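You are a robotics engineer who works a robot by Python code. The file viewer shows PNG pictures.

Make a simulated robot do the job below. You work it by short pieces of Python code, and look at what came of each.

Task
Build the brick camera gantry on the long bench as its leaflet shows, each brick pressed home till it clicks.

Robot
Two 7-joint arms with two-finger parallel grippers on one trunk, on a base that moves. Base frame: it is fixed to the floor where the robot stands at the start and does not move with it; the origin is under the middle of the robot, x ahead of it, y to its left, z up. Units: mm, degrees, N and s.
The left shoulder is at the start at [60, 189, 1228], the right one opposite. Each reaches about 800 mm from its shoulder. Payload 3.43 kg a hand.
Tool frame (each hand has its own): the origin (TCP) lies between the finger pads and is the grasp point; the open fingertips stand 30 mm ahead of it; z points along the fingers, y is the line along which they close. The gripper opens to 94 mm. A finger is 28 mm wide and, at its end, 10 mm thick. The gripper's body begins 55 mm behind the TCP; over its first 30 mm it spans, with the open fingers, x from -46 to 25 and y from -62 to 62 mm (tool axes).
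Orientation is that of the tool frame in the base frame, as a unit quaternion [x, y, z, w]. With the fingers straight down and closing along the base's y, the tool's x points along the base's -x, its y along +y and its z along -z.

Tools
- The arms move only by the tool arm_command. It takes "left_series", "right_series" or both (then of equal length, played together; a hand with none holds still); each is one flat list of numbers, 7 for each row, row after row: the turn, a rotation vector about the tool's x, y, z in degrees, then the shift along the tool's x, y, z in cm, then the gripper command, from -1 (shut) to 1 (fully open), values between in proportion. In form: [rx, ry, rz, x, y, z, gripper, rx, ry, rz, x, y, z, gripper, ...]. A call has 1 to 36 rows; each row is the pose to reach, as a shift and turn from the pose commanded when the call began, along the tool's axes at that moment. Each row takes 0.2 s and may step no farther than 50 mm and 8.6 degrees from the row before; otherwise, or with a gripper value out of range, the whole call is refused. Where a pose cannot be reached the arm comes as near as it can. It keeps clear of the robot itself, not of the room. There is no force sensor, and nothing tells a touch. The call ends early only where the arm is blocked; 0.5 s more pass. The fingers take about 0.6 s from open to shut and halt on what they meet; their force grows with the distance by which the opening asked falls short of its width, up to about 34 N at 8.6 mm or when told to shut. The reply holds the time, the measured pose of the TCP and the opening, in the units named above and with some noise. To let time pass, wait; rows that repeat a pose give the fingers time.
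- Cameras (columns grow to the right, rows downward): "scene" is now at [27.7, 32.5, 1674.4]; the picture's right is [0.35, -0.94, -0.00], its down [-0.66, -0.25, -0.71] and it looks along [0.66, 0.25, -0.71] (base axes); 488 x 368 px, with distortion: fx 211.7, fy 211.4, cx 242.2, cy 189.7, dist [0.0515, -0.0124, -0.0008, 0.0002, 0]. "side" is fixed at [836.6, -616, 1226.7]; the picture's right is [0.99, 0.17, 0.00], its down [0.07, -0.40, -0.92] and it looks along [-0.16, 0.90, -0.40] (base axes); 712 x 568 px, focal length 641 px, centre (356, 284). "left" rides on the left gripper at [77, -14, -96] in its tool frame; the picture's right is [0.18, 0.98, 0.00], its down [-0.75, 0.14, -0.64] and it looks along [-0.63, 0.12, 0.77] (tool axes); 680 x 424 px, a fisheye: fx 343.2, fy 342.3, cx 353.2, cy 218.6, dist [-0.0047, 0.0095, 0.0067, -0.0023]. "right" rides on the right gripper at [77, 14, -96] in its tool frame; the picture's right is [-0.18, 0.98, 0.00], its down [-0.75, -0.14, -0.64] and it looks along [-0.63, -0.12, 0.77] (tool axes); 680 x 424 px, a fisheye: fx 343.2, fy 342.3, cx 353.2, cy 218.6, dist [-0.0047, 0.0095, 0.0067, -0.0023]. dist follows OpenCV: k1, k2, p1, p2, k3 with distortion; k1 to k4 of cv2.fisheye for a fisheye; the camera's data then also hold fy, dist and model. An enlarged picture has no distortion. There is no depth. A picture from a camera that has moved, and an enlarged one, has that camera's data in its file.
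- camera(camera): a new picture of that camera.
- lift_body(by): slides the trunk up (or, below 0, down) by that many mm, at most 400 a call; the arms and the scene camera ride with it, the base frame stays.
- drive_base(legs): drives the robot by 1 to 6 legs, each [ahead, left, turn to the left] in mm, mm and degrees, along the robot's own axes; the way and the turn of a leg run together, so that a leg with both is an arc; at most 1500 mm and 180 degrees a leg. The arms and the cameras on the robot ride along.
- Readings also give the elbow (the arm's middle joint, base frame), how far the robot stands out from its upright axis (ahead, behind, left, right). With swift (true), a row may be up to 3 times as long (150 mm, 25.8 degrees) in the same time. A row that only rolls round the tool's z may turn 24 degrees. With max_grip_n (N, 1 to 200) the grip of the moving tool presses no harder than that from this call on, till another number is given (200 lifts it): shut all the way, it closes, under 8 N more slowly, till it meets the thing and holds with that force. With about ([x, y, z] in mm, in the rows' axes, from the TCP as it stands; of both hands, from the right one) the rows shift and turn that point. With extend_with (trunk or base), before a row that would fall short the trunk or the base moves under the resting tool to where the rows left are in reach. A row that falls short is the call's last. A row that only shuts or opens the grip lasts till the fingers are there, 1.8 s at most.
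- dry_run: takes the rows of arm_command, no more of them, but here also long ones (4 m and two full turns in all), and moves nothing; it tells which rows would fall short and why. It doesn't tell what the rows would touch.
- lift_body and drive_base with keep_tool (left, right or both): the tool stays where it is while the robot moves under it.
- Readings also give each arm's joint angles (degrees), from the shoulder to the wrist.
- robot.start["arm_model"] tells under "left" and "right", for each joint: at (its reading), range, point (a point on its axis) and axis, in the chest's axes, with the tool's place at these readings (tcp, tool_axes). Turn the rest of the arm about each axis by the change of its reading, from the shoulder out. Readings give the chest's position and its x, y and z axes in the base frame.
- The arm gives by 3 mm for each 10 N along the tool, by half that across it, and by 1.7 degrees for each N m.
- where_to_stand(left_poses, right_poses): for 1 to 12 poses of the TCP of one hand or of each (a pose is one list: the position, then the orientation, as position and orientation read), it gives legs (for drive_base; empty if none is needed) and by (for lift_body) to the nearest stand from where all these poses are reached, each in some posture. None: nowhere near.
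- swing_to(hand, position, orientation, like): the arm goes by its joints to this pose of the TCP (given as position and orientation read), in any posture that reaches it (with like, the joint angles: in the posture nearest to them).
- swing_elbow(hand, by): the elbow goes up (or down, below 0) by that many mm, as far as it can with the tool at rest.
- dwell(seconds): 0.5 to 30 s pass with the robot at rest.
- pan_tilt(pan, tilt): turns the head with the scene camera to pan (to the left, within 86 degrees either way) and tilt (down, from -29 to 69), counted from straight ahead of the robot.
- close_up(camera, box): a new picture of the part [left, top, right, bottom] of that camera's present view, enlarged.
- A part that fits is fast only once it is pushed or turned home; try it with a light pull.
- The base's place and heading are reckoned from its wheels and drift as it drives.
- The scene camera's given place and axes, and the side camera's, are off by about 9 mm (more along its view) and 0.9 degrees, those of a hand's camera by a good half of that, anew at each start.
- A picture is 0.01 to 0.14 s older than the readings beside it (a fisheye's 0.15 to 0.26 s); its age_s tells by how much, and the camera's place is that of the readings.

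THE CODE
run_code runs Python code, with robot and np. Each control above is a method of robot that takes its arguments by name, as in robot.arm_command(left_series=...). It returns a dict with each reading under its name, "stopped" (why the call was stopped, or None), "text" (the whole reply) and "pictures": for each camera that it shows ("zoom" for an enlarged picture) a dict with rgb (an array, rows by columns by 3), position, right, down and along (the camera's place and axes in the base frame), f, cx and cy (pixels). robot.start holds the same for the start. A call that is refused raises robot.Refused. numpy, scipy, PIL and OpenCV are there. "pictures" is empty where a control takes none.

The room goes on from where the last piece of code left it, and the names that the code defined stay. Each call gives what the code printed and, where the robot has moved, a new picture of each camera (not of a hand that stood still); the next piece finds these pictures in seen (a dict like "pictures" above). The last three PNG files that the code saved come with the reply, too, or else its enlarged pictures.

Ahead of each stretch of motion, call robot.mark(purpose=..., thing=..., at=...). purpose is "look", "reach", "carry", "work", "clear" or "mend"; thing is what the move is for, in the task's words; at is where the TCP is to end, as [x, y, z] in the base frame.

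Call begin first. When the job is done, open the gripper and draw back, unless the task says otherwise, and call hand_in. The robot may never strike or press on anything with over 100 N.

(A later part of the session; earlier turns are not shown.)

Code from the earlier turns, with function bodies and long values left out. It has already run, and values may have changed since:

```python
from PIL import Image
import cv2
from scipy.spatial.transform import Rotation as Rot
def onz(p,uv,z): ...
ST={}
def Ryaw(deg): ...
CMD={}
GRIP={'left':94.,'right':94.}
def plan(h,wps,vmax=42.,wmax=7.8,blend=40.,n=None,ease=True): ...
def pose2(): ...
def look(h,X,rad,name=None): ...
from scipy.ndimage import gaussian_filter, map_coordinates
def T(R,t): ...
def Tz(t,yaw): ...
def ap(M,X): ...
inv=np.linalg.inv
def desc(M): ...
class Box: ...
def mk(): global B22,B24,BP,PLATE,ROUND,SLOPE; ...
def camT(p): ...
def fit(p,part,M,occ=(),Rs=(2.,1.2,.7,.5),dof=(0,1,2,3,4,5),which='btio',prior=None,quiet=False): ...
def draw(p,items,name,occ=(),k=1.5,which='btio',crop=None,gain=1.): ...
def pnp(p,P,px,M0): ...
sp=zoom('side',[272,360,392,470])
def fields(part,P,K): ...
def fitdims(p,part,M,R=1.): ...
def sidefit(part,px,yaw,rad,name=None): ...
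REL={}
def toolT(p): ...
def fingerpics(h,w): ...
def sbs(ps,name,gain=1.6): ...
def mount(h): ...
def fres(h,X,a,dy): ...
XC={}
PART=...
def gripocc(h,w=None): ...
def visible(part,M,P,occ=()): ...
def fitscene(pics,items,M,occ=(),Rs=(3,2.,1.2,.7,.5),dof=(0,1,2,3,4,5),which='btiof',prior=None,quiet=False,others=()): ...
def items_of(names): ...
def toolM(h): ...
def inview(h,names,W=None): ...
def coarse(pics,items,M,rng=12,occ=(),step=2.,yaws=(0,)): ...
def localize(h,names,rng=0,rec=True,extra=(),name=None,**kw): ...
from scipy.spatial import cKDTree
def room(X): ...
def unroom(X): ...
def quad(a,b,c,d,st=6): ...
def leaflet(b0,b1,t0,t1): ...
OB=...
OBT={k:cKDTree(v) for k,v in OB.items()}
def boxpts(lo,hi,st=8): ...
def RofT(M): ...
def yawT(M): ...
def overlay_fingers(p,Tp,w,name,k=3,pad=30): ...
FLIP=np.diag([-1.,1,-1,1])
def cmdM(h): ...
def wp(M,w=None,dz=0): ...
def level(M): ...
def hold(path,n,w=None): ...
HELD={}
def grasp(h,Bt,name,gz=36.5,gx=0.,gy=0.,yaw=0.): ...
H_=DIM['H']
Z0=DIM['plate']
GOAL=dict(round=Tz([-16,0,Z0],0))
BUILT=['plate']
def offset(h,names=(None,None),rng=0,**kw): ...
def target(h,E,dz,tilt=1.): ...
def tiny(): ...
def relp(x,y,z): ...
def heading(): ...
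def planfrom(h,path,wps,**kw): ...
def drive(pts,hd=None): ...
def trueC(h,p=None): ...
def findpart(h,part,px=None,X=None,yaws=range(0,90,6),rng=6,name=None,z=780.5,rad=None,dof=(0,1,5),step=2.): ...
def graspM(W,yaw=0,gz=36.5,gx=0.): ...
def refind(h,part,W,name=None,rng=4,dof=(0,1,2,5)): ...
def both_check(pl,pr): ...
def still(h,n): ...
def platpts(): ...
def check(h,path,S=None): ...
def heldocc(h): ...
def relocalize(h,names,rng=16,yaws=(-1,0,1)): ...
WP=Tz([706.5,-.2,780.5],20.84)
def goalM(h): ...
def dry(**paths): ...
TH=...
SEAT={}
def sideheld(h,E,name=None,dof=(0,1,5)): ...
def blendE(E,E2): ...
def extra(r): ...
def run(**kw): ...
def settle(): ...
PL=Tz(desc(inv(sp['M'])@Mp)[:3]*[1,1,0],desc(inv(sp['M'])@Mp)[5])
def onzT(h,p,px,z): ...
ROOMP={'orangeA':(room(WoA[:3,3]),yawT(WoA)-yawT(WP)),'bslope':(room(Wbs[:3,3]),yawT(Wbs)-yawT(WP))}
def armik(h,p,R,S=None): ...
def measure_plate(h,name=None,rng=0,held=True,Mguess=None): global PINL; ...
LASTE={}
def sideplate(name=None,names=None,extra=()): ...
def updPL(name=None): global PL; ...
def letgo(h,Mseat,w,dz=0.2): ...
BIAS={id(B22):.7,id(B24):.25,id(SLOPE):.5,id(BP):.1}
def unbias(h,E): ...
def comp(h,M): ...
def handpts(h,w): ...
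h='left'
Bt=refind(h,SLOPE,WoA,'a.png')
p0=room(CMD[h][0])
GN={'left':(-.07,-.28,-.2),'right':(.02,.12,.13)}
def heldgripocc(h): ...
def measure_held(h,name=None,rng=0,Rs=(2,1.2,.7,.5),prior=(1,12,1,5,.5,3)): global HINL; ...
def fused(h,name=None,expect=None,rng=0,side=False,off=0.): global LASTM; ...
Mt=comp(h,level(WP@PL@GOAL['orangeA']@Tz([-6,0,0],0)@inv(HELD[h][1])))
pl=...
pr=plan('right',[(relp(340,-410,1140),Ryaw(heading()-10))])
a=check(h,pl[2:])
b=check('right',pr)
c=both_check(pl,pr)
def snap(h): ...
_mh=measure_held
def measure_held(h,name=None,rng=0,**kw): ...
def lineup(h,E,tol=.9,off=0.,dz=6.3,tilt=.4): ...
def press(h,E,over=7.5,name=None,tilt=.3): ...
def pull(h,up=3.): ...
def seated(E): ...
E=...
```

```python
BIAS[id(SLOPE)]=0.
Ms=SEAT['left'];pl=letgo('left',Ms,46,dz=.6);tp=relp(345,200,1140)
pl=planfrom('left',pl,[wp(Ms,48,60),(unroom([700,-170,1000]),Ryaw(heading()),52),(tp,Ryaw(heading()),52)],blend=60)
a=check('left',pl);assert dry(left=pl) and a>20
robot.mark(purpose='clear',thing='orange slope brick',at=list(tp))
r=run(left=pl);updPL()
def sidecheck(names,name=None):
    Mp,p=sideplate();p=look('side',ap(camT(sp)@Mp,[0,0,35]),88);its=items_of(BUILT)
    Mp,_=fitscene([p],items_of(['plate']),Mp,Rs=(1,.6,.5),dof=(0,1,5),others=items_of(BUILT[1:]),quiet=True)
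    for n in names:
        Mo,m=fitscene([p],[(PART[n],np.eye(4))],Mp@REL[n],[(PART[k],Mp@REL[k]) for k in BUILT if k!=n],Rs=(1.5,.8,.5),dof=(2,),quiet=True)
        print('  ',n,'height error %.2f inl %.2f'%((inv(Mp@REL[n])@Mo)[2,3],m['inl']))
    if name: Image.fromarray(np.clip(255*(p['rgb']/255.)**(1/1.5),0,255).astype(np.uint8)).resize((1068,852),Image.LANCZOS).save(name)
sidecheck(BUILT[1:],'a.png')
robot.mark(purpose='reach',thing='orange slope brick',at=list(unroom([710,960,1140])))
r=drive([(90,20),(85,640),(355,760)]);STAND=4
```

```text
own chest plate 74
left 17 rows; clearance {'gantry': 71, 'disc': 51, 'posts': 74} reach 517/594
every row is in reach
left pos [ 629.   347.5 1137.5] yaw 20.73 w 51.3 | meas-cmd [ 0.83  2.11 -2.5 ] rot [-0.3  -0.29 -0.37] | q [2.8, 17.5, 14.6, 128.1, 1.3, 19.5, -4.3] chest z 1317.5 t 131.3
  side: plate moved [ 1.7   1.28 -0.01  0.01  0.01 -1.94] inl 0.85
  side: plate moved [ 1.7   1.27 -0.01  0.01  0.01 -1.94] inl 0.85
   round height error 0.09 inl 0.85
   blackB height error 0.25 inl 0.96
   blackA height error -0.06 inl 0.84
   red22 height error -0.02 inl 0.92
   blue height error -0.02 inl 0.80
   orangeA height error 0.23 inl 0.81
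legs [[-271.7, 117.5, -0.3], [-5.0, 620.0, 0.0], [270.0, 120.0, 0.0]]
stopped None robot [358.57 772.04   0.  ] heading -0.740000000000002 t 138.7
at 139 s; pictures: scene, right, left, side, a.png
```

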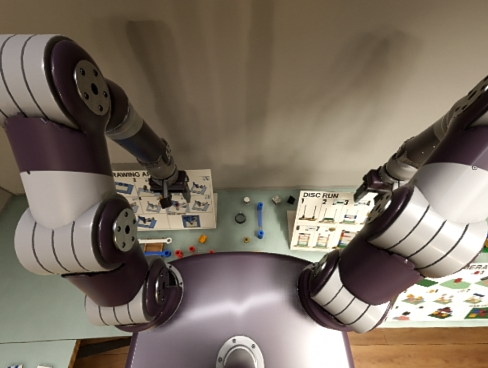

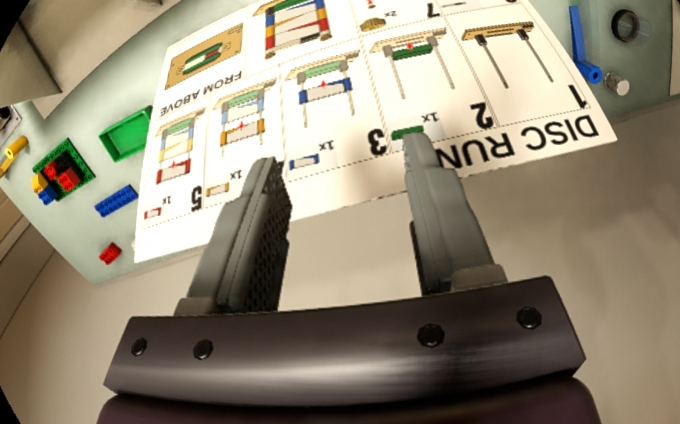

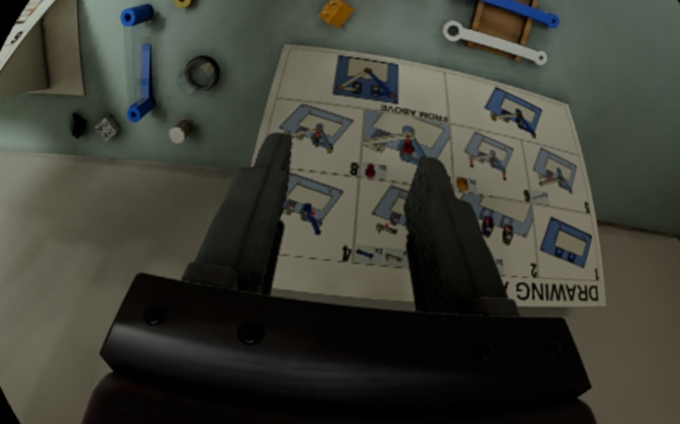

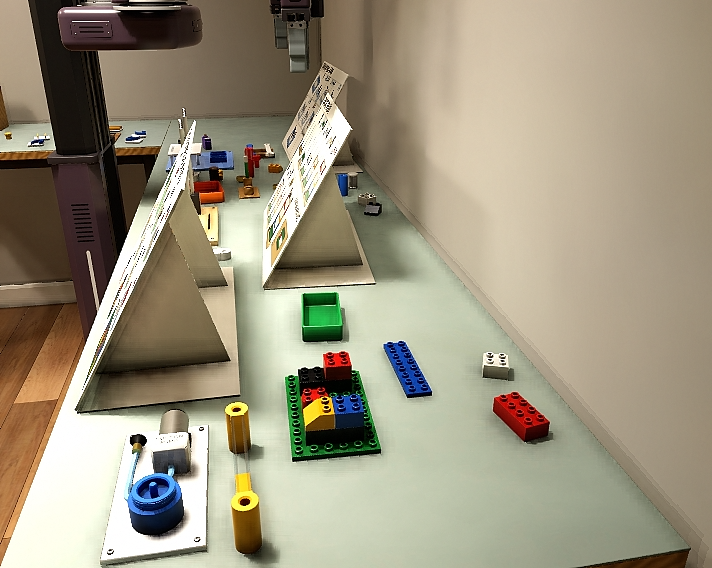

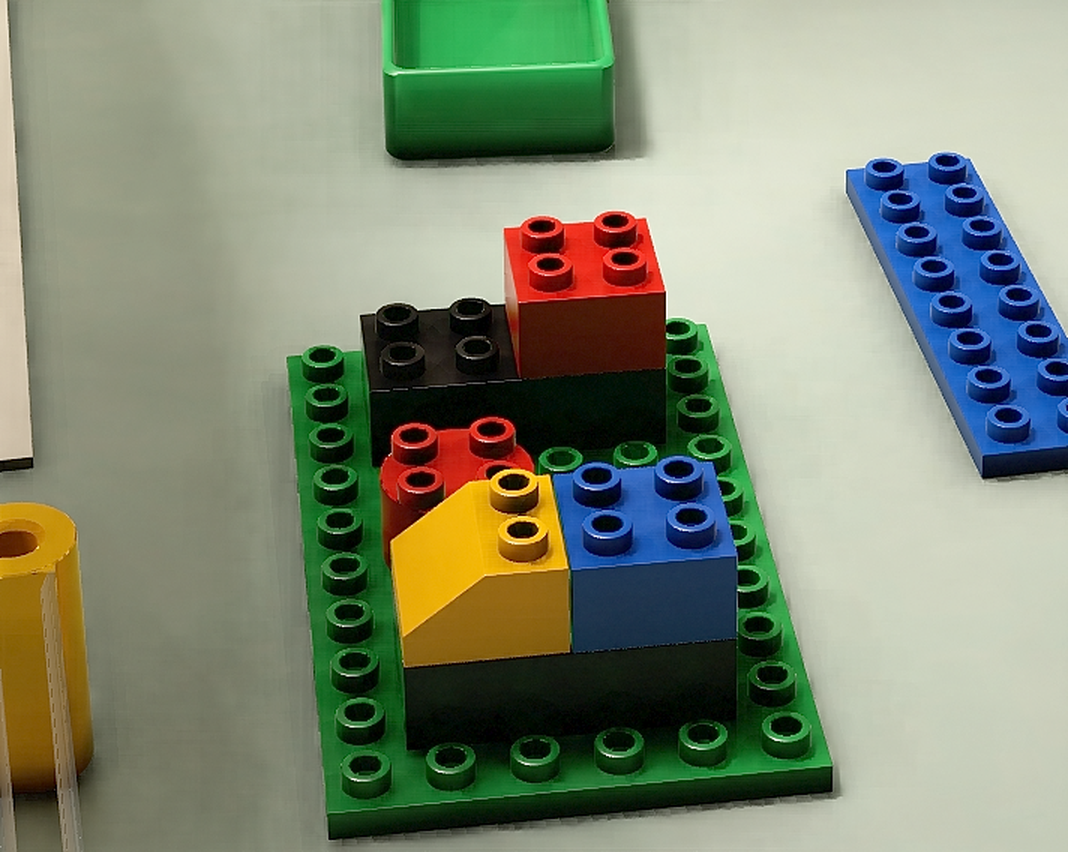

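```python
REL0=dict(REL)
def relocalize(h,names,rng=16,yaws=(-1,0,1)):
    sv=dict(REL)
    for n in BUILT: REL[n]=PL@REL[n]
    try:
        v=inview(h,names);ns=[n for n,p in v];pics=[p for n,p in v];C=toolM(h)@XC[h];M=inv(C)@WP;oc=gripocc(h)+heldocc(h)
        its=items_of(ns+([k for k in BUILT if k not in ns] if 'plate' in ns else []))
        M=coarse(pics,its,M,rng,oc,step=2.5,yaws=yaws)
        M,m=fitscene(pics,its,M,oc,dof=(0,1,5));W=C@M;print(h,ns,desc(W))
    finally: REL.update(sv)
    return W
Wa=relocalize('right',['plate','bp','red24'],rng=20)
if np.linalg.norm(Wa[:2,3]-WP[:2,3])<30: WP=Tz(np.r_[Wa[:2,3],780.5],yawT(Wa))
print('robot',room(pose2()[0]),heading()-yawT(WP))
WoB,_,_=findpart('left',SLOPE,px=(335,12),yaws=range(130,230,6),rng=10,name='a.png')
WwB,_,_=findpart('left',B22,px=(106,129),yaws=range(20,50,4),rng=10,name='b.png')
Wbs,_,_=findpart('left',SLOPE,px=(77,127),yaws=range(60,100,4),rng=14,name='c.png')
pL=seen['left'];pR=seen['right']
print('wall',[room(onzT('left',pL,px,780.5)) for px in[(20,153),(200,163),(650,228)]])
print('arm leaflet bottom',room(onzT('left',pL,(286,44),783)),room(onzT('left',pL,(567,103),783)),'top',room(onzT('left',pL,(606,306),1052)))
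print('disc top',room(onzT('right',pR,(617,141),1052)),room(onzT('right',pR,(135,263),1052)))
print('blue posts',room(onzT('left',pL,(127,18),828)),room(onzT('left',pL,(135,114),828)),'cyl',room(onzT('left',pL,(177,135),820)))
pS=seen['scene'];print('red things',[room(onz(pS,px,815)) for px in[(193,249),(179,253)]])
```

```text
fit n 6300 of 6716 med 0.273 inl 0.47 sd [0.04 0.08 0.03]
right ['plate', 'bp', 'red24'] [705.9    4.3  780.5    0.     0.    21.03]
robot [360.86 768.59  -0.  ] -0.9279060278093603
left base [ 308.02 1116.12  780.5     0.      0.    172.92] room [683.86 934.34 780.5 ] yaw 151.9 score 0.49
left base [616.24 851.62 780.5    0.     0.    53.92] room [876.65 576.86 780.5 ] yaw 32.9 score 0.61
left base [642.99 779.29 780.5    0.     0.    79.79] room [875.66 499.75 780.5 ] yaw 58.8 score 0.65
wall [array([949.6 , 285.53, 780.5 ]), array([936.85, 743.46, 780.5 ]), array([ 925.96, 1702.51,  780.5 ])]
arm leaflet bottom [734.24 875.52 783.  ] [ 728.79 1293.23  783.  ] top [ 871.27 1286.58 1052.  ]
disc top [ 770.51  530.09 1052.  ] [ 746.86  126.08 1052.  ]
blue posts [693.47 667.84 828.  ] [832.32 664.95 828.  ] cyl [866.5  728.29 820.  ]
red things [array([622.61, 976.85, 815.  ]), array([ 606.98, 1034.8 ,  815.  ])]
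at 139 s; pictures: a.png, b.png, c.png
```

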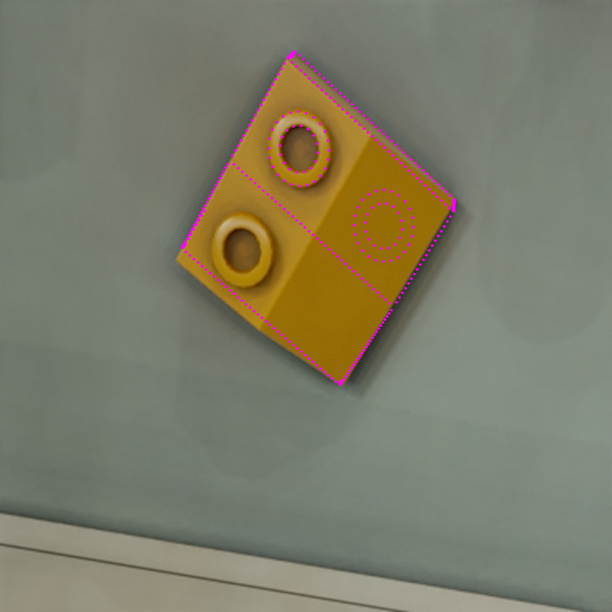

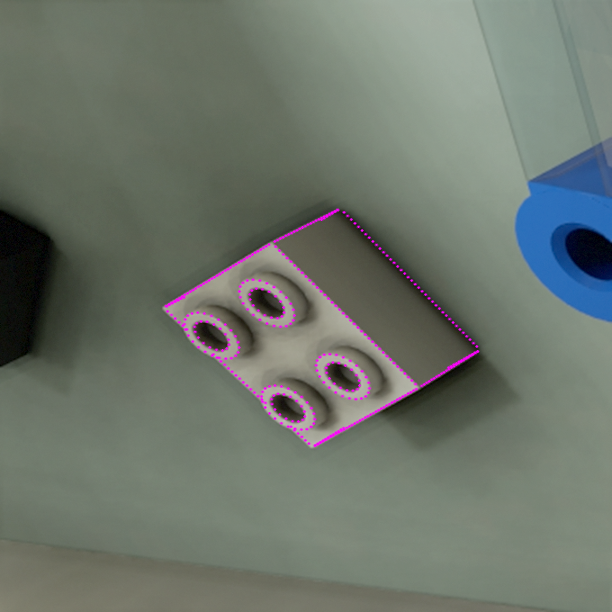

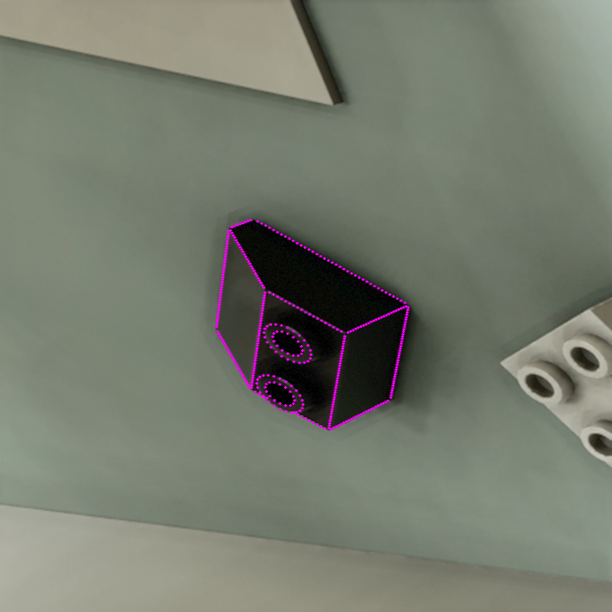

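```python
WoB,_,_=findpart('left',SLOPE,X=WoB[:3,3],yaws=range(236,250,3),rng=6,name='a.png')
WwB,_,pw_=findpart('left',B22,X=WwB[:3,3],yaws=range(28,40,3),rng=4,rad=70)
g_=cv2.cvtColor(pw_['rgb'],cv2.COLOR_RGB2LAB)[...,1].astype(float);pts=[]
for x in(60,340,620):
    col=gaussian_filter(g_[:,x-15:x+15].mean(1),2);y=400+np.argmax(np.diff(col)[400:670]);pts.append((x,y))
print('wall',pts,[room(onzT('left',pw_,q,780.5)) for q in pts]);Image.fromarray(pw_['rgb']).save('b.png')
ROOMP['bslope']=(room(Wbs[:3,3]),yawT(Wbs)-yawT(WP))
OB['arm']=leaflet((732,873,781),(728,1295,781),(878,868,1054),(872,1290,1054));OB['disc']=leaflet((600,128,781),(625,550,781),(752,113,1052),(776,536,1052))
OB['posts']=np.array([(u,v,z) for u,v in[(552,-285),(555,-428),(693,668),(832,665),(603,890),(607,1035),(866,728),(624,978)] for z in range(781,832,5)])
for k in OB: OBT[k]=cKDTree(OB[k])
GL=graspM(WoB,gz=36.5,gx=-1);GR=graspM(WwB,gz=37.5)
pl=plan('left',[(unroom([680,940,1040]),Ryaw(yawT(WP)-80),50),wp(comp('left',GL),48,100),wp(comp('left',GL),47,38)],blend=40)
pr=plan('right',[(unroom([835,600,1125]),RofT(GR),50),(unroom([862,582,960]),),wp(comp('right',GR),48,38)],blend=50)
check('left',pl+[wp(GL,47)]);check('right',pr+[wp(GR,48)]);both_check(pl,pr);dry(left=pl+[wp(GL,47,-2)],right=pr+[wp(GR,48,-2)])
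```

```text
left base [ 307.98 1116.26  780.5    -0.      0.    -96.35] room [683.88 934.49 780.5 ] yaw -117.4 score 0.91
left base [616.21 851.63 780.5    0.     0.    53.65] room [876.63 576.88 780.5 ] yaw 32.6 score 0.50
wall [(60, np.int64(492)), (340, np.int64(528)), (620, np.int64(564))] [array([944.52, 443.58, 780.5 ]), array([943.54, 530.66, 780.5 ]), array([942.52, 620.52, 780.5 ])]
  own chest plate 96
left 20 rows; clearance {'arm': 12, 'posts': 32} reach 390/594
right 16 rows; clearance {'disc': 3, 'wall': 14, 'posts': 56} reach 541/594
hand-hand 275
every row is in reach
at 139 s; pictures: scene, side, a.png, b.png
```

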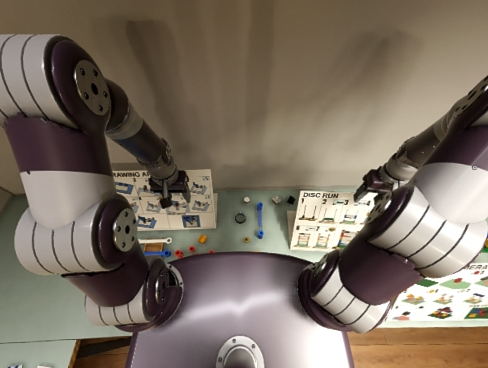

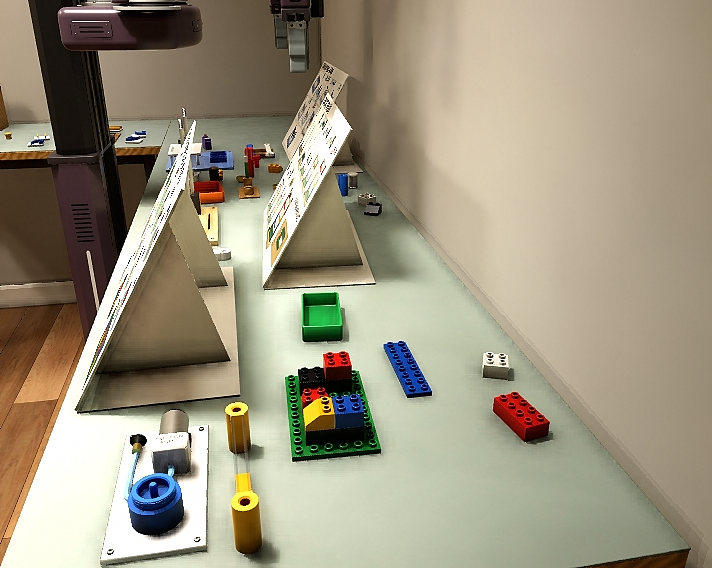

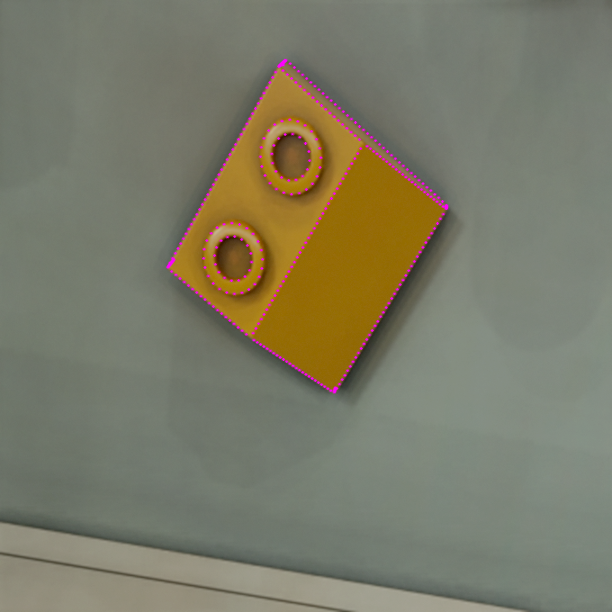

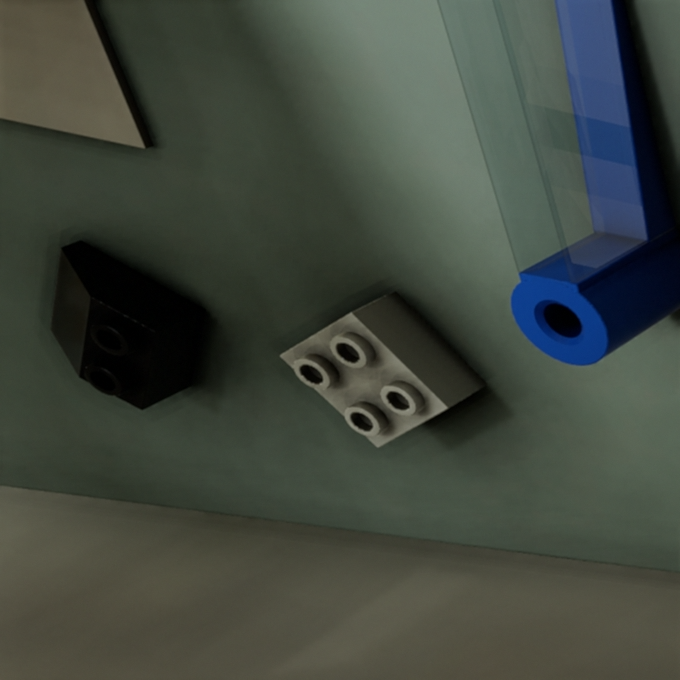

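```python
pr=plan('right',[(unroom([800,650,1130]),RofT(GR),50),(unroom([850,655,915]),),wp(comp('right',GR),48,55),wp(comp('right',GR),48,38)],blend=45)
a=check('right',pr);check('right',pr+[wp(GR,48)]);b=check('left',pl);c=both_check(pl,pr);assert dry(left=pl,right=pr) and min(a,b,c)>11
robot.mark(purpose='reach',thing='orange slope brick and white 2x2 brick',at=list(GL[:3,3]))
r=run(left=pl,right=pr);settle()
BtL=refind('left',SLOPE,WoB,'a.png');BtR=refind('right',B22,WwB,'b.png',rng=6)
```

```text
right 17 rows; clearance {'disc': 37, 'wall': 14, 'posts': 41} reach 521/594
right 18 rows; clearance {'disc': 22, 'wall': 14, 'posts': 41} reach 541/594
  own chest plate 96
left 19 rows; clearance {'arm': 30, 'posts': 36} reach 362/594
hand-hand 214
every row is in reach
left pos [ 305.6 1116.3  855.4] yaw -96.49 w 47.6 | meas-cmd [-2.49 -0.95  0.4 ] rot [ 0.07 -0.25 -0.13] | q [-3.5, 54.1, 52.1, 85.0, 0.2, -11.6, -113.1] chest z 1317.1 t 143.3
right pos [615.6 852.  857.7] yaw 53.59 w 48.4 | meas-cmd [-0.61  0.37  1.7 ] rot [-0.05  0.1  -0.06] | q [-1.0, 81.1, 12.5, 62.7, 0.0, 23.6, -32.7] chest z 1317.1 t 143.3
left base [ 305.42 1117.22  780.08    0.      0.    -96.15] room [681.83 936.3  780.08] yaw -117.2 score 0.93
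  in tool [ 0.68 -0.48 75.32  0.24 -0.09 -0.34]
right base [612.16 854.33 780.48   0.     0.    54.07] room [873.82 580.85 780.48] yaw 33.0 score 0.94
  in tool [ 0.03  4.08 77.33  0.05 -0.1  -0.48]
at 144 s; pictures: scene, right, left, side, a.png, b.png
```

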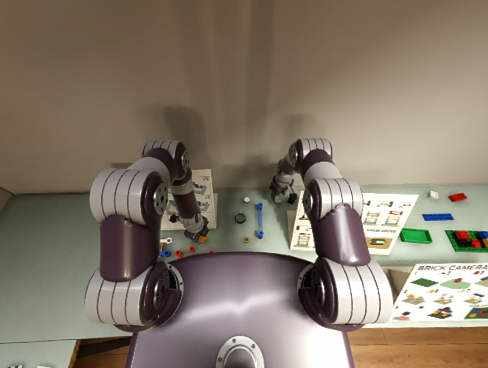

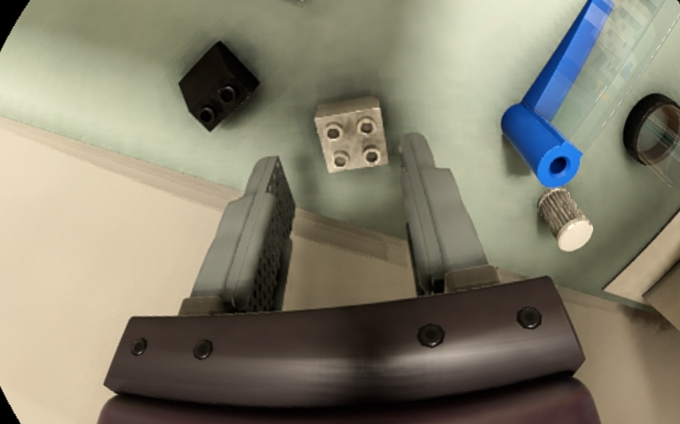

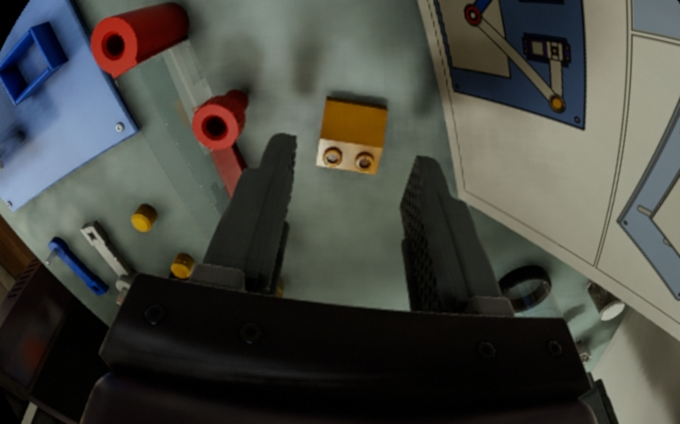

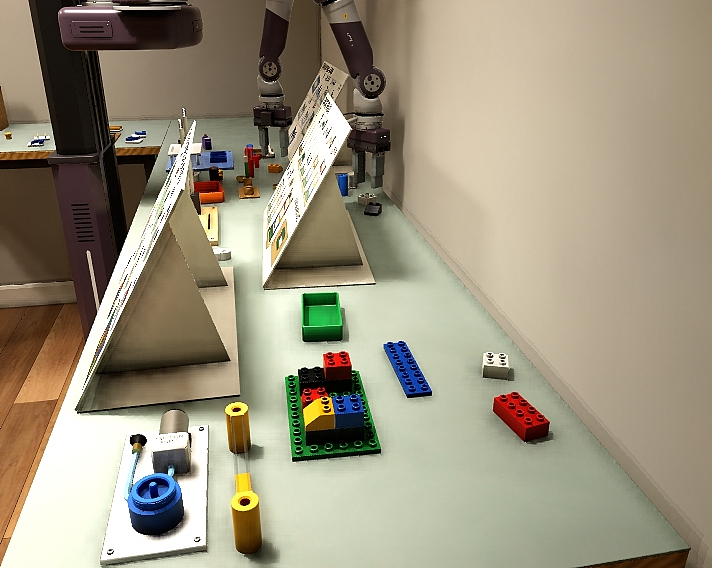

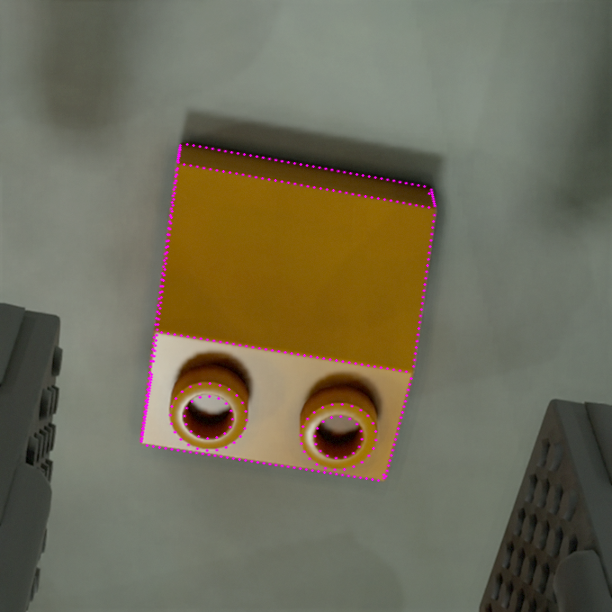

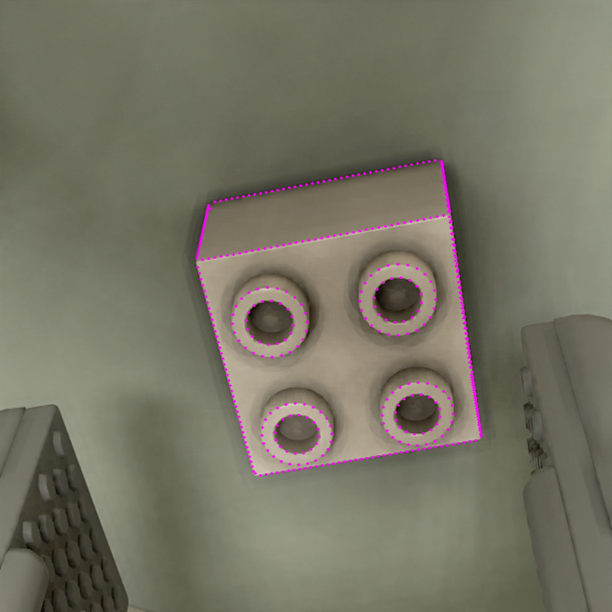

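```python
Wbs,_,_=findpart('right',SLOPE,X=Wbs[:3,3],yaws=range(54,66,3),rng=6);ROOMP['bslope']=(room(Wbs[:3,3]),yawT(Wbs)-yawT(WP))
def grasppath(h,Bt,name,gz,gx=0.):
    G=Tz([gx,0,gz],0)@FLIP;Mt=level(cmdM(h)@Bt@G);HELD[h]=(name,inv(G))
    return hold(hold(plan(h,[wp(Mt,None,16),wp(Mt)],vmax=22,blend=10,n=4),1),1,0.)
pl=grasppath('left',BtL,'orangeB',36.,-1.);pr=grasppath('right',BtR,'whiteB',37.5)
r=run(left=pl,right=pr);assert 28<ST['left_width']<34 and 28<ST['right_width']<34
tl=relp(345,200,1140);tr=relp(340,-400,1140)
pl=plan('left',[(CMD['left'][0]+[0,0,110],),(unroom([685,945,1040]),Ryaw(yawT(WP)-60)),(tl,Ryaw(heading()))],blend=40)
pr=plan('right',[wp(cmdM('right'),None,65),(unroom([850,655,925]),),(unroom([800,650,1135]),Ryaw(heading()+15)),(tr,Ryaw(heading()-10))],blend=45)
a=check('right',pr[2:]);b=check('left',pl[2:]);c=both_check(pl,pr);assert dry(left=pl,right=pr) and min(a,b,c)>11
robot.mark(purpose='carry',thing='orange slope brick and white 2x2 brick',at=list(unroom([710,110,1140])))
r=run(left=pl,right=pr)
r=drive([(85,640),(90,20),(365,-95)]);STAND=5
Wa=relocalize('right',['bp','red24','whiteA'],rng=22)
tiny()
```

```text
right base [638.5  782.79 780.5   -0.     0.    80.11] room [872.73 504.62 780.5 ] yaw 59.1 score 0.77
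left pos [ 307.8 1117.9  815.8] yaw -96.00 w 30.3 | meas-cmd [-0.15 -1.12  0.12] rot [0.   0.   0.02] | q [-3.1, 63.2, 50.7, 77.2, 0.1, -11.2, -113.0] chest z 1317.1 t 145.9
right pos [615.7 853.4 815.9] yaw 54.16 w 30.3 | meas-cmd [ 2.86 -0.59 -0.27] rot [-0.05  0.1   0.03] | q [-1.2, 90.0, 10.6, 54.7, -0.1, 24.6, -32.9] chest z 1317.1 t 145.9
right 16 rows; clearance {'disc': 33, 'wall': 21, 'posts': 62} reach 515/594
  own chest plate 89
left 18 rows; clearance {'arm': 50, 'posts': 59} reach 358/594
hand-hand 213
every row is in reach
left pos [ 321.9 1150.2 1140.6] yaw 20.39 w 30.3 | meas-cmd [ 0.74 -1.58  0.6 ] rot [ 0.25 -0.07  0.29] | q [2.2, 21.3, 7.3, 133.7, -0.7, 17.6, -1.2] chest z 1321.0 t 150.4
right pos [ 523.1  584.  1139.2] yaw 9.98 w 30.3 | meas-cmd [ 0.44 -2.61 -0.8 ] rot [ 0.24 -0.09 -0.12] | q [37.6, 20.8, 20.4, 110.3, 0.6, 28.3, -28.2] chest z 1321.0 t 150.4
legs [[-274.6, -131.0, 1.0], [5.0, -620.0, 0.0], [275.0, -115.0, 0.0]]
stopped None robot [374.37 -90.58  -0.  ] heading 1.1720939721906376 t 157.9
  fit n 2755 of 2881 med 0.114 inl 0.84 sd [0.03 0.08 0.02]
right ['bp', 'red24', 'whiteA'] [703.18   6.82 780.5    0.     0.    21.23]
at 158 s; pictures: scene, right, left, side, z.png
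```

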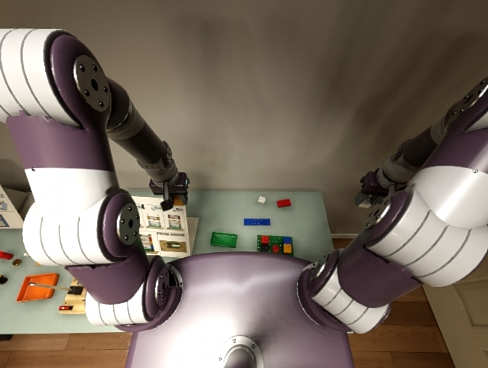

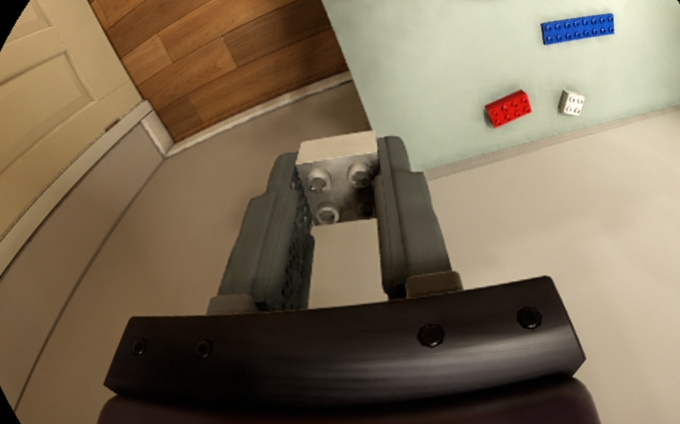

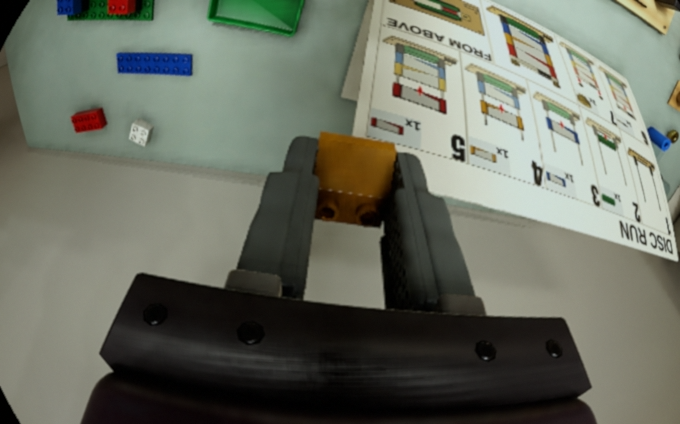

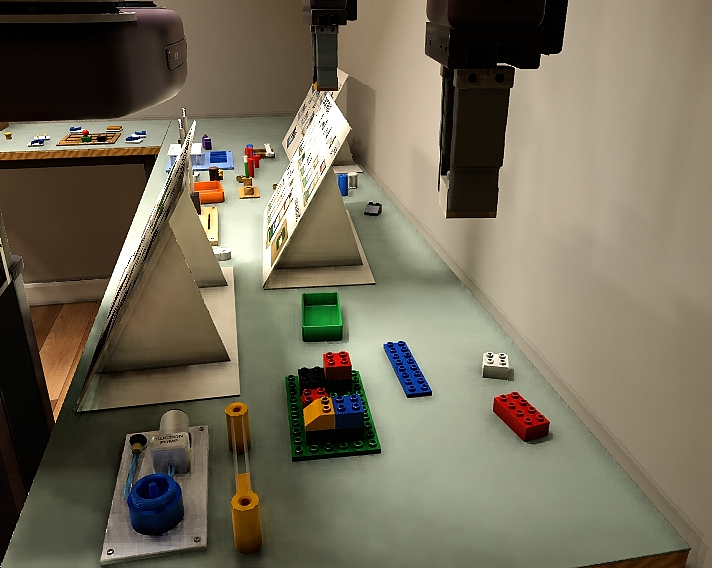

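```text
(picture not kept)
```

```python
WP=Tz(np.r_[Wa[:2,3],780.5],yawT(Wa));Wb_=relocalize('left',['bp','red24','whiteA'],rng=8,yaws=(0,))
WP=Tz(np.r_[(Wa[:2,3]+Wb_[:2,3])/2,780.5],(yawT(Wa)+yawT(Wb_))/2);print('robot',room(pose2()[0]),heading()-yawT(WP))
h='left';measure_held(h,None,rng=2);measure_held('right',None,rng=2)
Mt=level(WP@PL@GOAL['orangeB']@Tz([-7,0,0],0)@inv(HELD[h][1]))
pl=plan(h,[(unroom([700,-60,1075]),Ryaw(yawT(WP)-2)),(unroom([665,-180,935]),),wp(Mt,None,50),wp(Mt,None,11)],blend=50)
a=check(h,pl);c=both_check(pl,still('right',1));assert dry(left=pl) and min(a,c)>20
robot.mark(purpose='carry',thing='orange slope brick',at=list(Mt[:3,3]))
r=run(left=pl);settle()
E=fused(h,None,rng=5)
E=lineup(h,E,off=-.4);E=press(h,E,name='a.png')
if seated(E): E,d=pull(h)
```

```text
fit n 2420 of 2865 med 0.173 inl 0.63 sd [0.03 0.08 0.02]
left ['bp', 'red24', 'whiteA'] [706.88   7.53 780.5    0.     0.    21.29]
robot [374.77 -92.43   0.  ] 0.9408046025017285
  fit n 319 of 338 med 0.062 inl 0.86 sd [0.12 0.14 0.18 0.52 0.31 0.39]
  held orangeB in tool [-0.97 -0.05 34.99 -0.17 -0.19 -0.08]
  fit n 397 of 403 med 0.078 inl 0.90 sd [0.13 0.12 0.19 0.31 0.19 0.21]
  held whiteB in tool [-1.09  0.12 36.81  0.01  0.27  0.62]
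  own chest plate 50
left 13 rows; clearance {'gantry': 48, 'disc': 59, 'posts': 100} reach 443/594
hand-hand 213
every row is in reach
left pos [668.4  45.4 849.9] yaw 19.23 w 30.3 | meas-cmd [ 0.69 -1.14 -2.09] rot [ 0.11  0.02 -0.  ] | q [-55.9, 74.8, 16.6, 86.7, -2.8, 1.9, 55.9] chest z 1321.2 t 161.3
  offset [-10.04  -1.42   9.36   0.46  -0.08   0.45] raw z 9.36 | in tool [-0.52 -0.1  34.18 -0.3  -0.31 -0.29] inl 0.91 0.92
  offset [ 0.4   1.39  8.06  0.13 -0.09  0.06] raw z 8.06 | in tool [-0.6  -0.13 34.39 -0.31 -0.28 -0.3 ] inl 0.91 0.91
  offset [ 0.18 -0.48  6.12  0.09 -0.03  0.03] raw z 6.12 | in tool [-0.61 -0.11 34.39 -0.32 -0.29 -0.28] inl 0.90 0.91
every row is in reach
left pos [677.   49.9 840.8] yaw 18.89 w 30.3 | meas-cmd [ 1.23 -0.12  7.22] rot [0.27 0.02 0.2 ] | q [-54.4, 77.5, 15.1, 84.3, 0.8, 3.0, 50.4] chest z 1321.4 t 165.8
  offset [ 0.13  0.12 -0.09  0.32  0.03  0.08] raw z -0.09 | in tool [-0.69 -0.09 34.47 -0.31 -0.23 -0.2 ] inl 0.88 0.91
  side: plate moved [ 1.8   1.38 -0.34  0.03  0.01 -2.01] inl 0.82
  offset [ 0.09  0.14 -0.04  0.32  0.11  0.08] raw z -0.04 | in tool [-0.71 -0.1  34.49 -0.32 -0.22 -0.19] inl 0.86 0.90
  side: plate moved [ 2.11  0.84  2.06 -0.1   0.06 -2.16] inl 0.81
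  plate rose [ 0.33 -0.53  2.4  -0.13  0.05 -0.15]
at 168 s; pictures: scene, left, side, a.png
```

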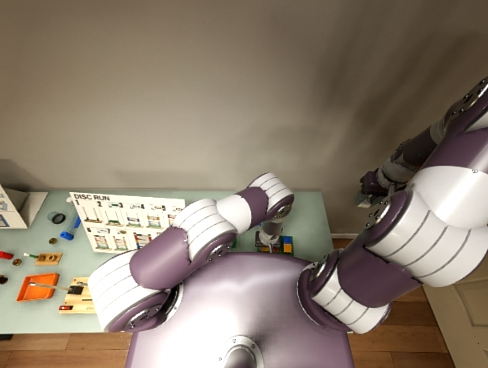

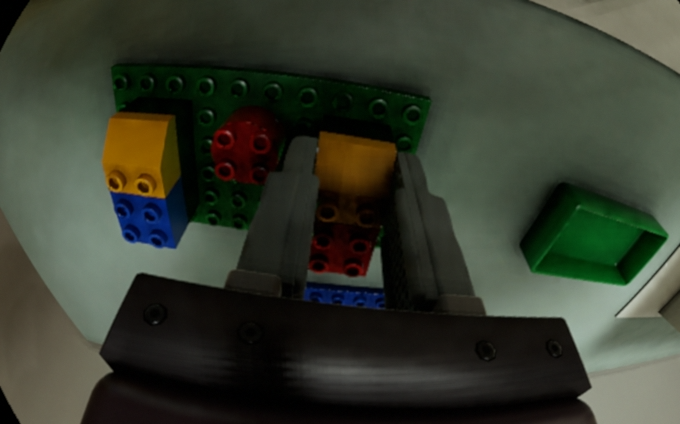

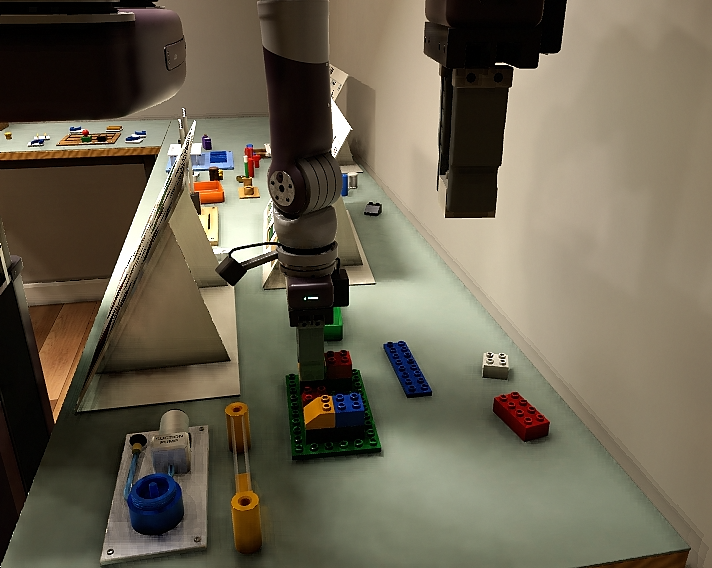

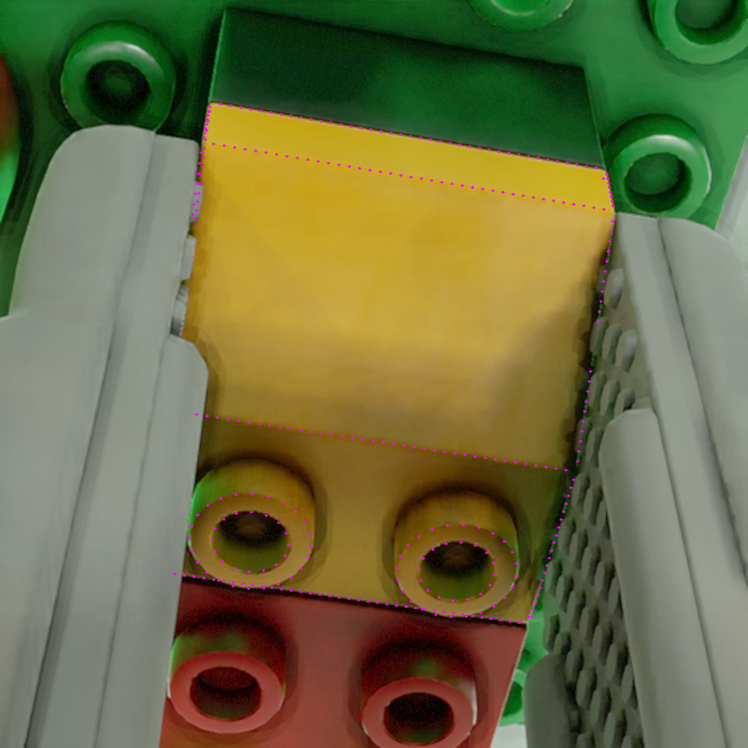

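```python
GOAL.update(whiteB=Tz([16,48,Z0+2*H_],0),whiteA=Tz([16,-48,Z0+2*H_],0))
Ms=SEAT['left'];pl=letgo('left',Ms,46,dz=.6);tp=unroom([760,250,1140])
pl=planfrom('left',pl,[wp(Ms,48,60),(unroom([700,-100,1010]),Ryaw(heading()+5),48),(unroom([730,30,1125]),Ryaw(heading()+25)),(tp,Ryaw(yawT(WP)+59),48)],blend=60)
Mt=goalM('right')
pr=still('right',7)+plan('right',[(unroom([690,-300,990]),RofT(Mt)),wp(Mt,None,55),wp(Mt,None,10)],blend=60)
a=check('left',pl);b=check('right',pr);c=both_check(pl,pr);assert dry(left=pl,right=pr) and min(a,b,c)>20
robot.mark(purpose='carry',thing='white 2x2 brick',at=list(Mt[:3,3]))
r=run(left=pl,right=pr);settle()
h='right';updPL();E=fused(h,None,rng=5)
E=lineup(h,E);E=press(h,E,name='a.png')
if seated(E): E,d=pull(h)
```

```text
own chest plate 61
left 19 rows; clearance {'gantry': 49, 'disc': 49, 'posts': 91} reach 451/594
  own chest plate 72
right 19 rows; clearance {'gantry': 70} reach 352/594
hand-hand 213
every row is in reach
left pos [ 622.1  506.  1140.6] yaw 80.18 w 47.5 | meas-cmd [ 0.34 -1.2   0.6 ] rot [-0.03 -0.32 -0.08] | q [24.4, 29.5, 7.9, 114.5, 0.7, 27.9, 33.1] chest z 1324.2 t 172.8
right pos [707.3  61.  869. ] yaw 19.81 w 30.2 | meas-cmd [ 3.08  1.98 -3.01] rot [ 0.02 -0.11 -0.12] | q [-18.5, 57.0, 44.6, 91.6, 0.3, -13.2, 20.7] chest z 1324.2 t 172.8
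  side: plate moved [ 2.16  1.17 -0.19  0.07  0.02 -2.15] inl 0.82
  offset [-0.74 -0.29  8.12 -0.05 -0.72  0.64] raw z 7.52 | in tool [-1.13  0.1  36.55  0.17 -0.53  0.21] inl 0.90 0.88
every row is in reach
right pos [707.2  61.8 863.8] yaw 19.23 w 30.5 | meas-cmd [2.26 2.24 7.41] rot [-0.04 -0.34 -0.06] | q [-18.6, 58.1, 44.4, 90.5, 0.7, -13.1, 20.8] chest z 1324.7 t 174.6
  offset [-0.76 -0.78  4.48 -0.03 -0.5   0.18] raw z 3.89 | in tool [-1.07  0.05 35.37  0.12 -0.24  0.22] inl 0.90 0.88
at 175 s; pictures: scene, right, left, side, a.png
```

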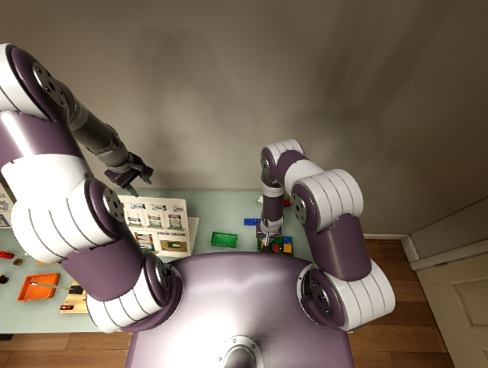

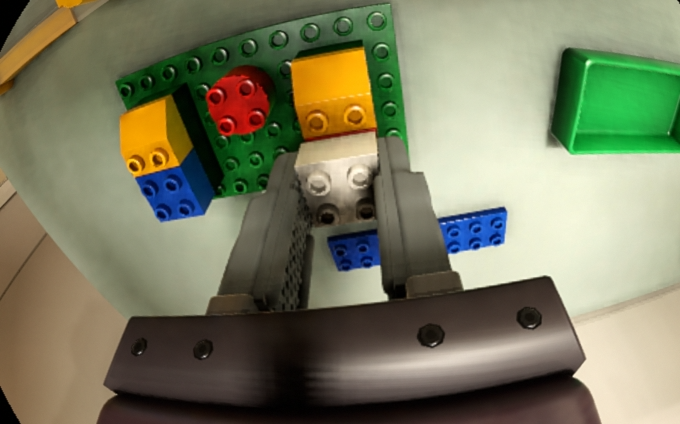

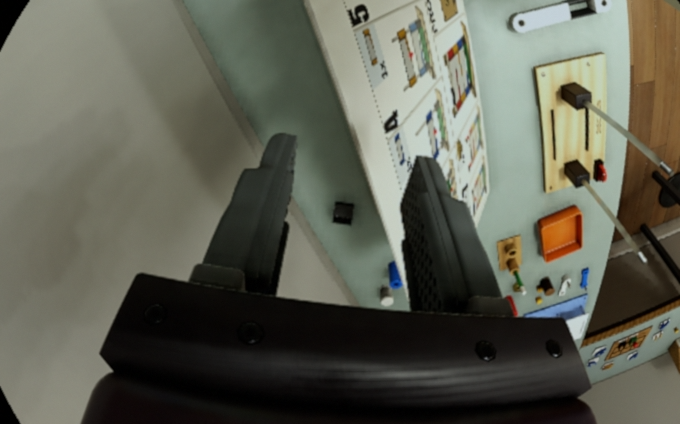

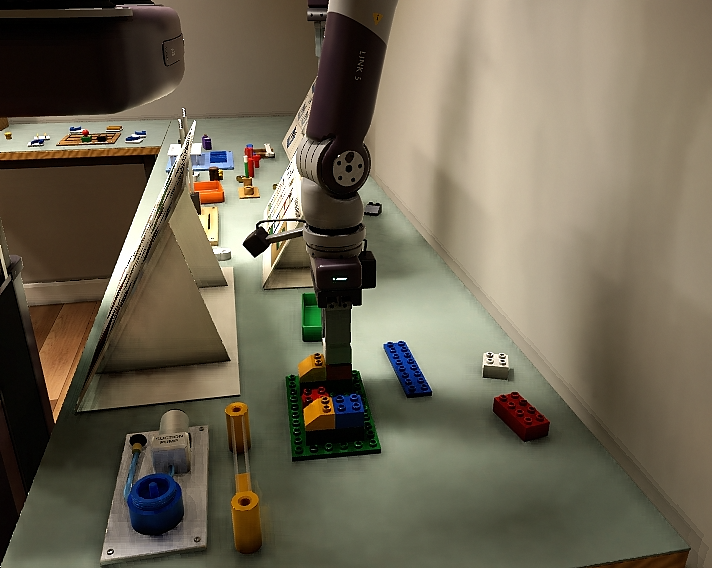

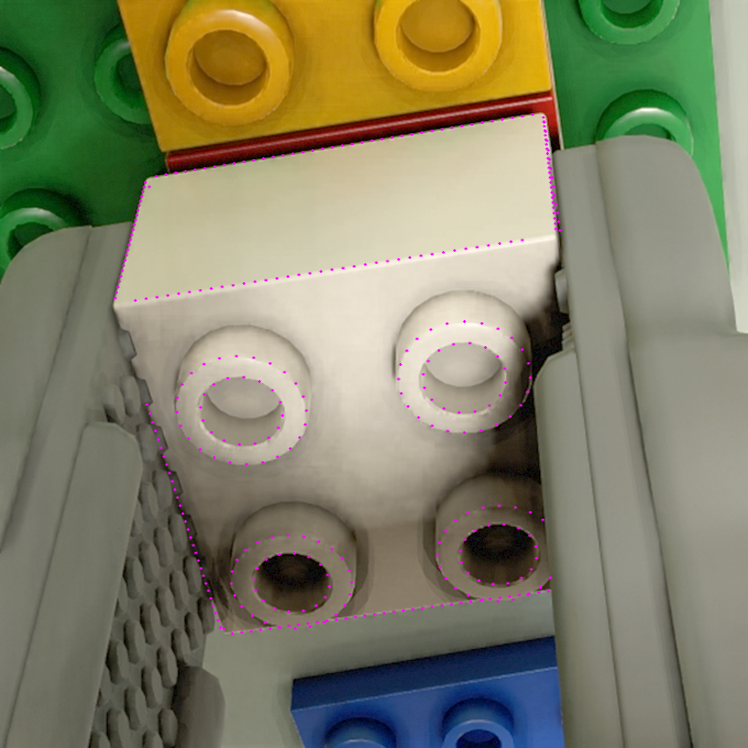

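```python
robot.mark(purpose='mend',thing='white 2x2 brick',at=list(goalM(h)[:3,3]))
Bt=HELD[h][1];Mf=SEAT[h]@Bt@Tz([.7,.7,0],-.15)@inv(Bt);Mf[2,3]+=4.6
r=run(right=plan(h,[wp(Mf)],n=3,ease=False));settle()
E=fused(h,expect=5.5);tiny()
```

```text
right pos [706.5  60.9 866.5] yaw 19.23 w 30.3 | meas-cmd [ 1.13  0.45 -1.99] rot [-0.17 -0.25  0.09] | q [-18.6, 57.2, 44.6, 91.2, 0.4, -13.1, 21.1] chest z 1324.1 t 176.2
  offset [ 0.08 -0.48  7.08 -0.08 -0.28  0.16] raw z 6.48 | in tool [-1.07  0.06 35.41  0.14 -0.17  0.19] inl 0.88 0.88
at 177 s; pictures: scene, side, z.png
```

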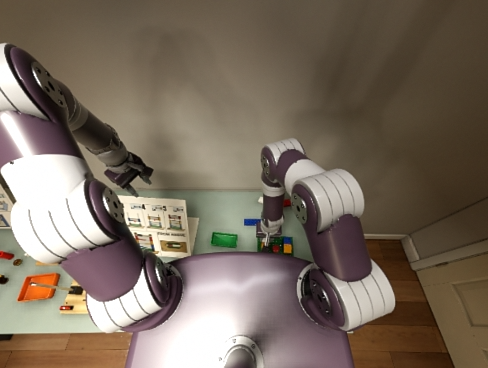

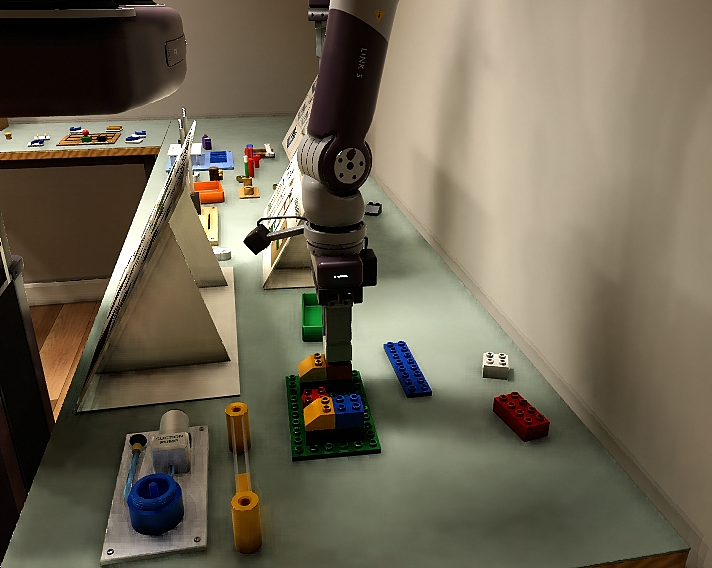

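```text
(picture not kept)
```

```python
def seat(h,E,over=7.,name=None,tilt=.3):
    robot.mark(purpose='work',thing=TH[HELD[h][0]],at=list(goalM(h)[:3,3]))
    Ms=target(h,E,0,tilt)
    assert dry(**{h:[wp(Ms,GRIP[h],z) for z in(5,2,-over-2)]})
    run(**{h:[wp(Ms,GRIP[h],z) for z in([5.2] if E[2,3]>6 else [])+[3.8,2.2]]},quiet=True);settle();E=fused(h,expect=3.5)
    for i in range(3):
        d=desc(E)
        if np.hypot(d[0],d[1])<.55 or d[2]<3.3: break
        Bt=HELD[h][1];Ms=Ms@Bt@Tz([-d[0],-d[1],0],-d[5]*.7)@inv(Bt)
        run(**{h:[wp(Ms,GRIP[h],3.6),wp(Ms,GRIP[h],2.6)]},quiet=True);settle();E=fused(h,expect=3.5)
    else: raise RuntimeError('does not enter')
    SEAT[h]=Ms
    run(**{h:[wp(Ms,GRIP[h],z) for z in np.linspace(2.2,-over,4)[1:]]});settle()
    return fused(h,name,expect=0)
E=seat(h,E,name='a.png')
if seated(E): E,d=pull(h)
```

```text
every row is in reach
  offset [-0.05 -0.08  3.64 -0.1  -0.45 -0.41] raw z 3.05 | in tool [-1.06  0.07 35.36  0.14 -0.21  0.22] inl 0.88 0.87
right pos [706.5  62.3 860.3] yaw 18.76 w 30.3 | meas-cmd [1.34 1.44 5.89] rot [-0.3  -0.24 -0.22] | q [-18.9, 58.9, 44.3, 89.6, 1.0, -12.7, 21.3] chest z 1324.7 t 178.8
  offset [-0.04 -0.03  0.23 -0.29 -0.24 -0.31] raw z -0.37 | in tool [-1.09  0.06 35.46  0.15 -0.13  0.15] inl 0.88 0.87
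  side: plate moved [ 1.93  2.88 -0.22  0.04  0.04 -2.09] inl 0.81
  offset [-0.02 -0.05  0.28 -0.31 -0.31 -0.33] raw z -0.32 | in tool [-1.08  0.07 35.4   0.18 -0.15  0.15] inl 0.87 0.88
  side: plate moved [ 1.57  1.92  2.86  0.24  0.01 -2.13] inl 0.80
  plate rose [-0.33 -0.97  3.08  0.2  -0.03 -0.04]
at 181 s; pictures: scene, right, side, a.png
```

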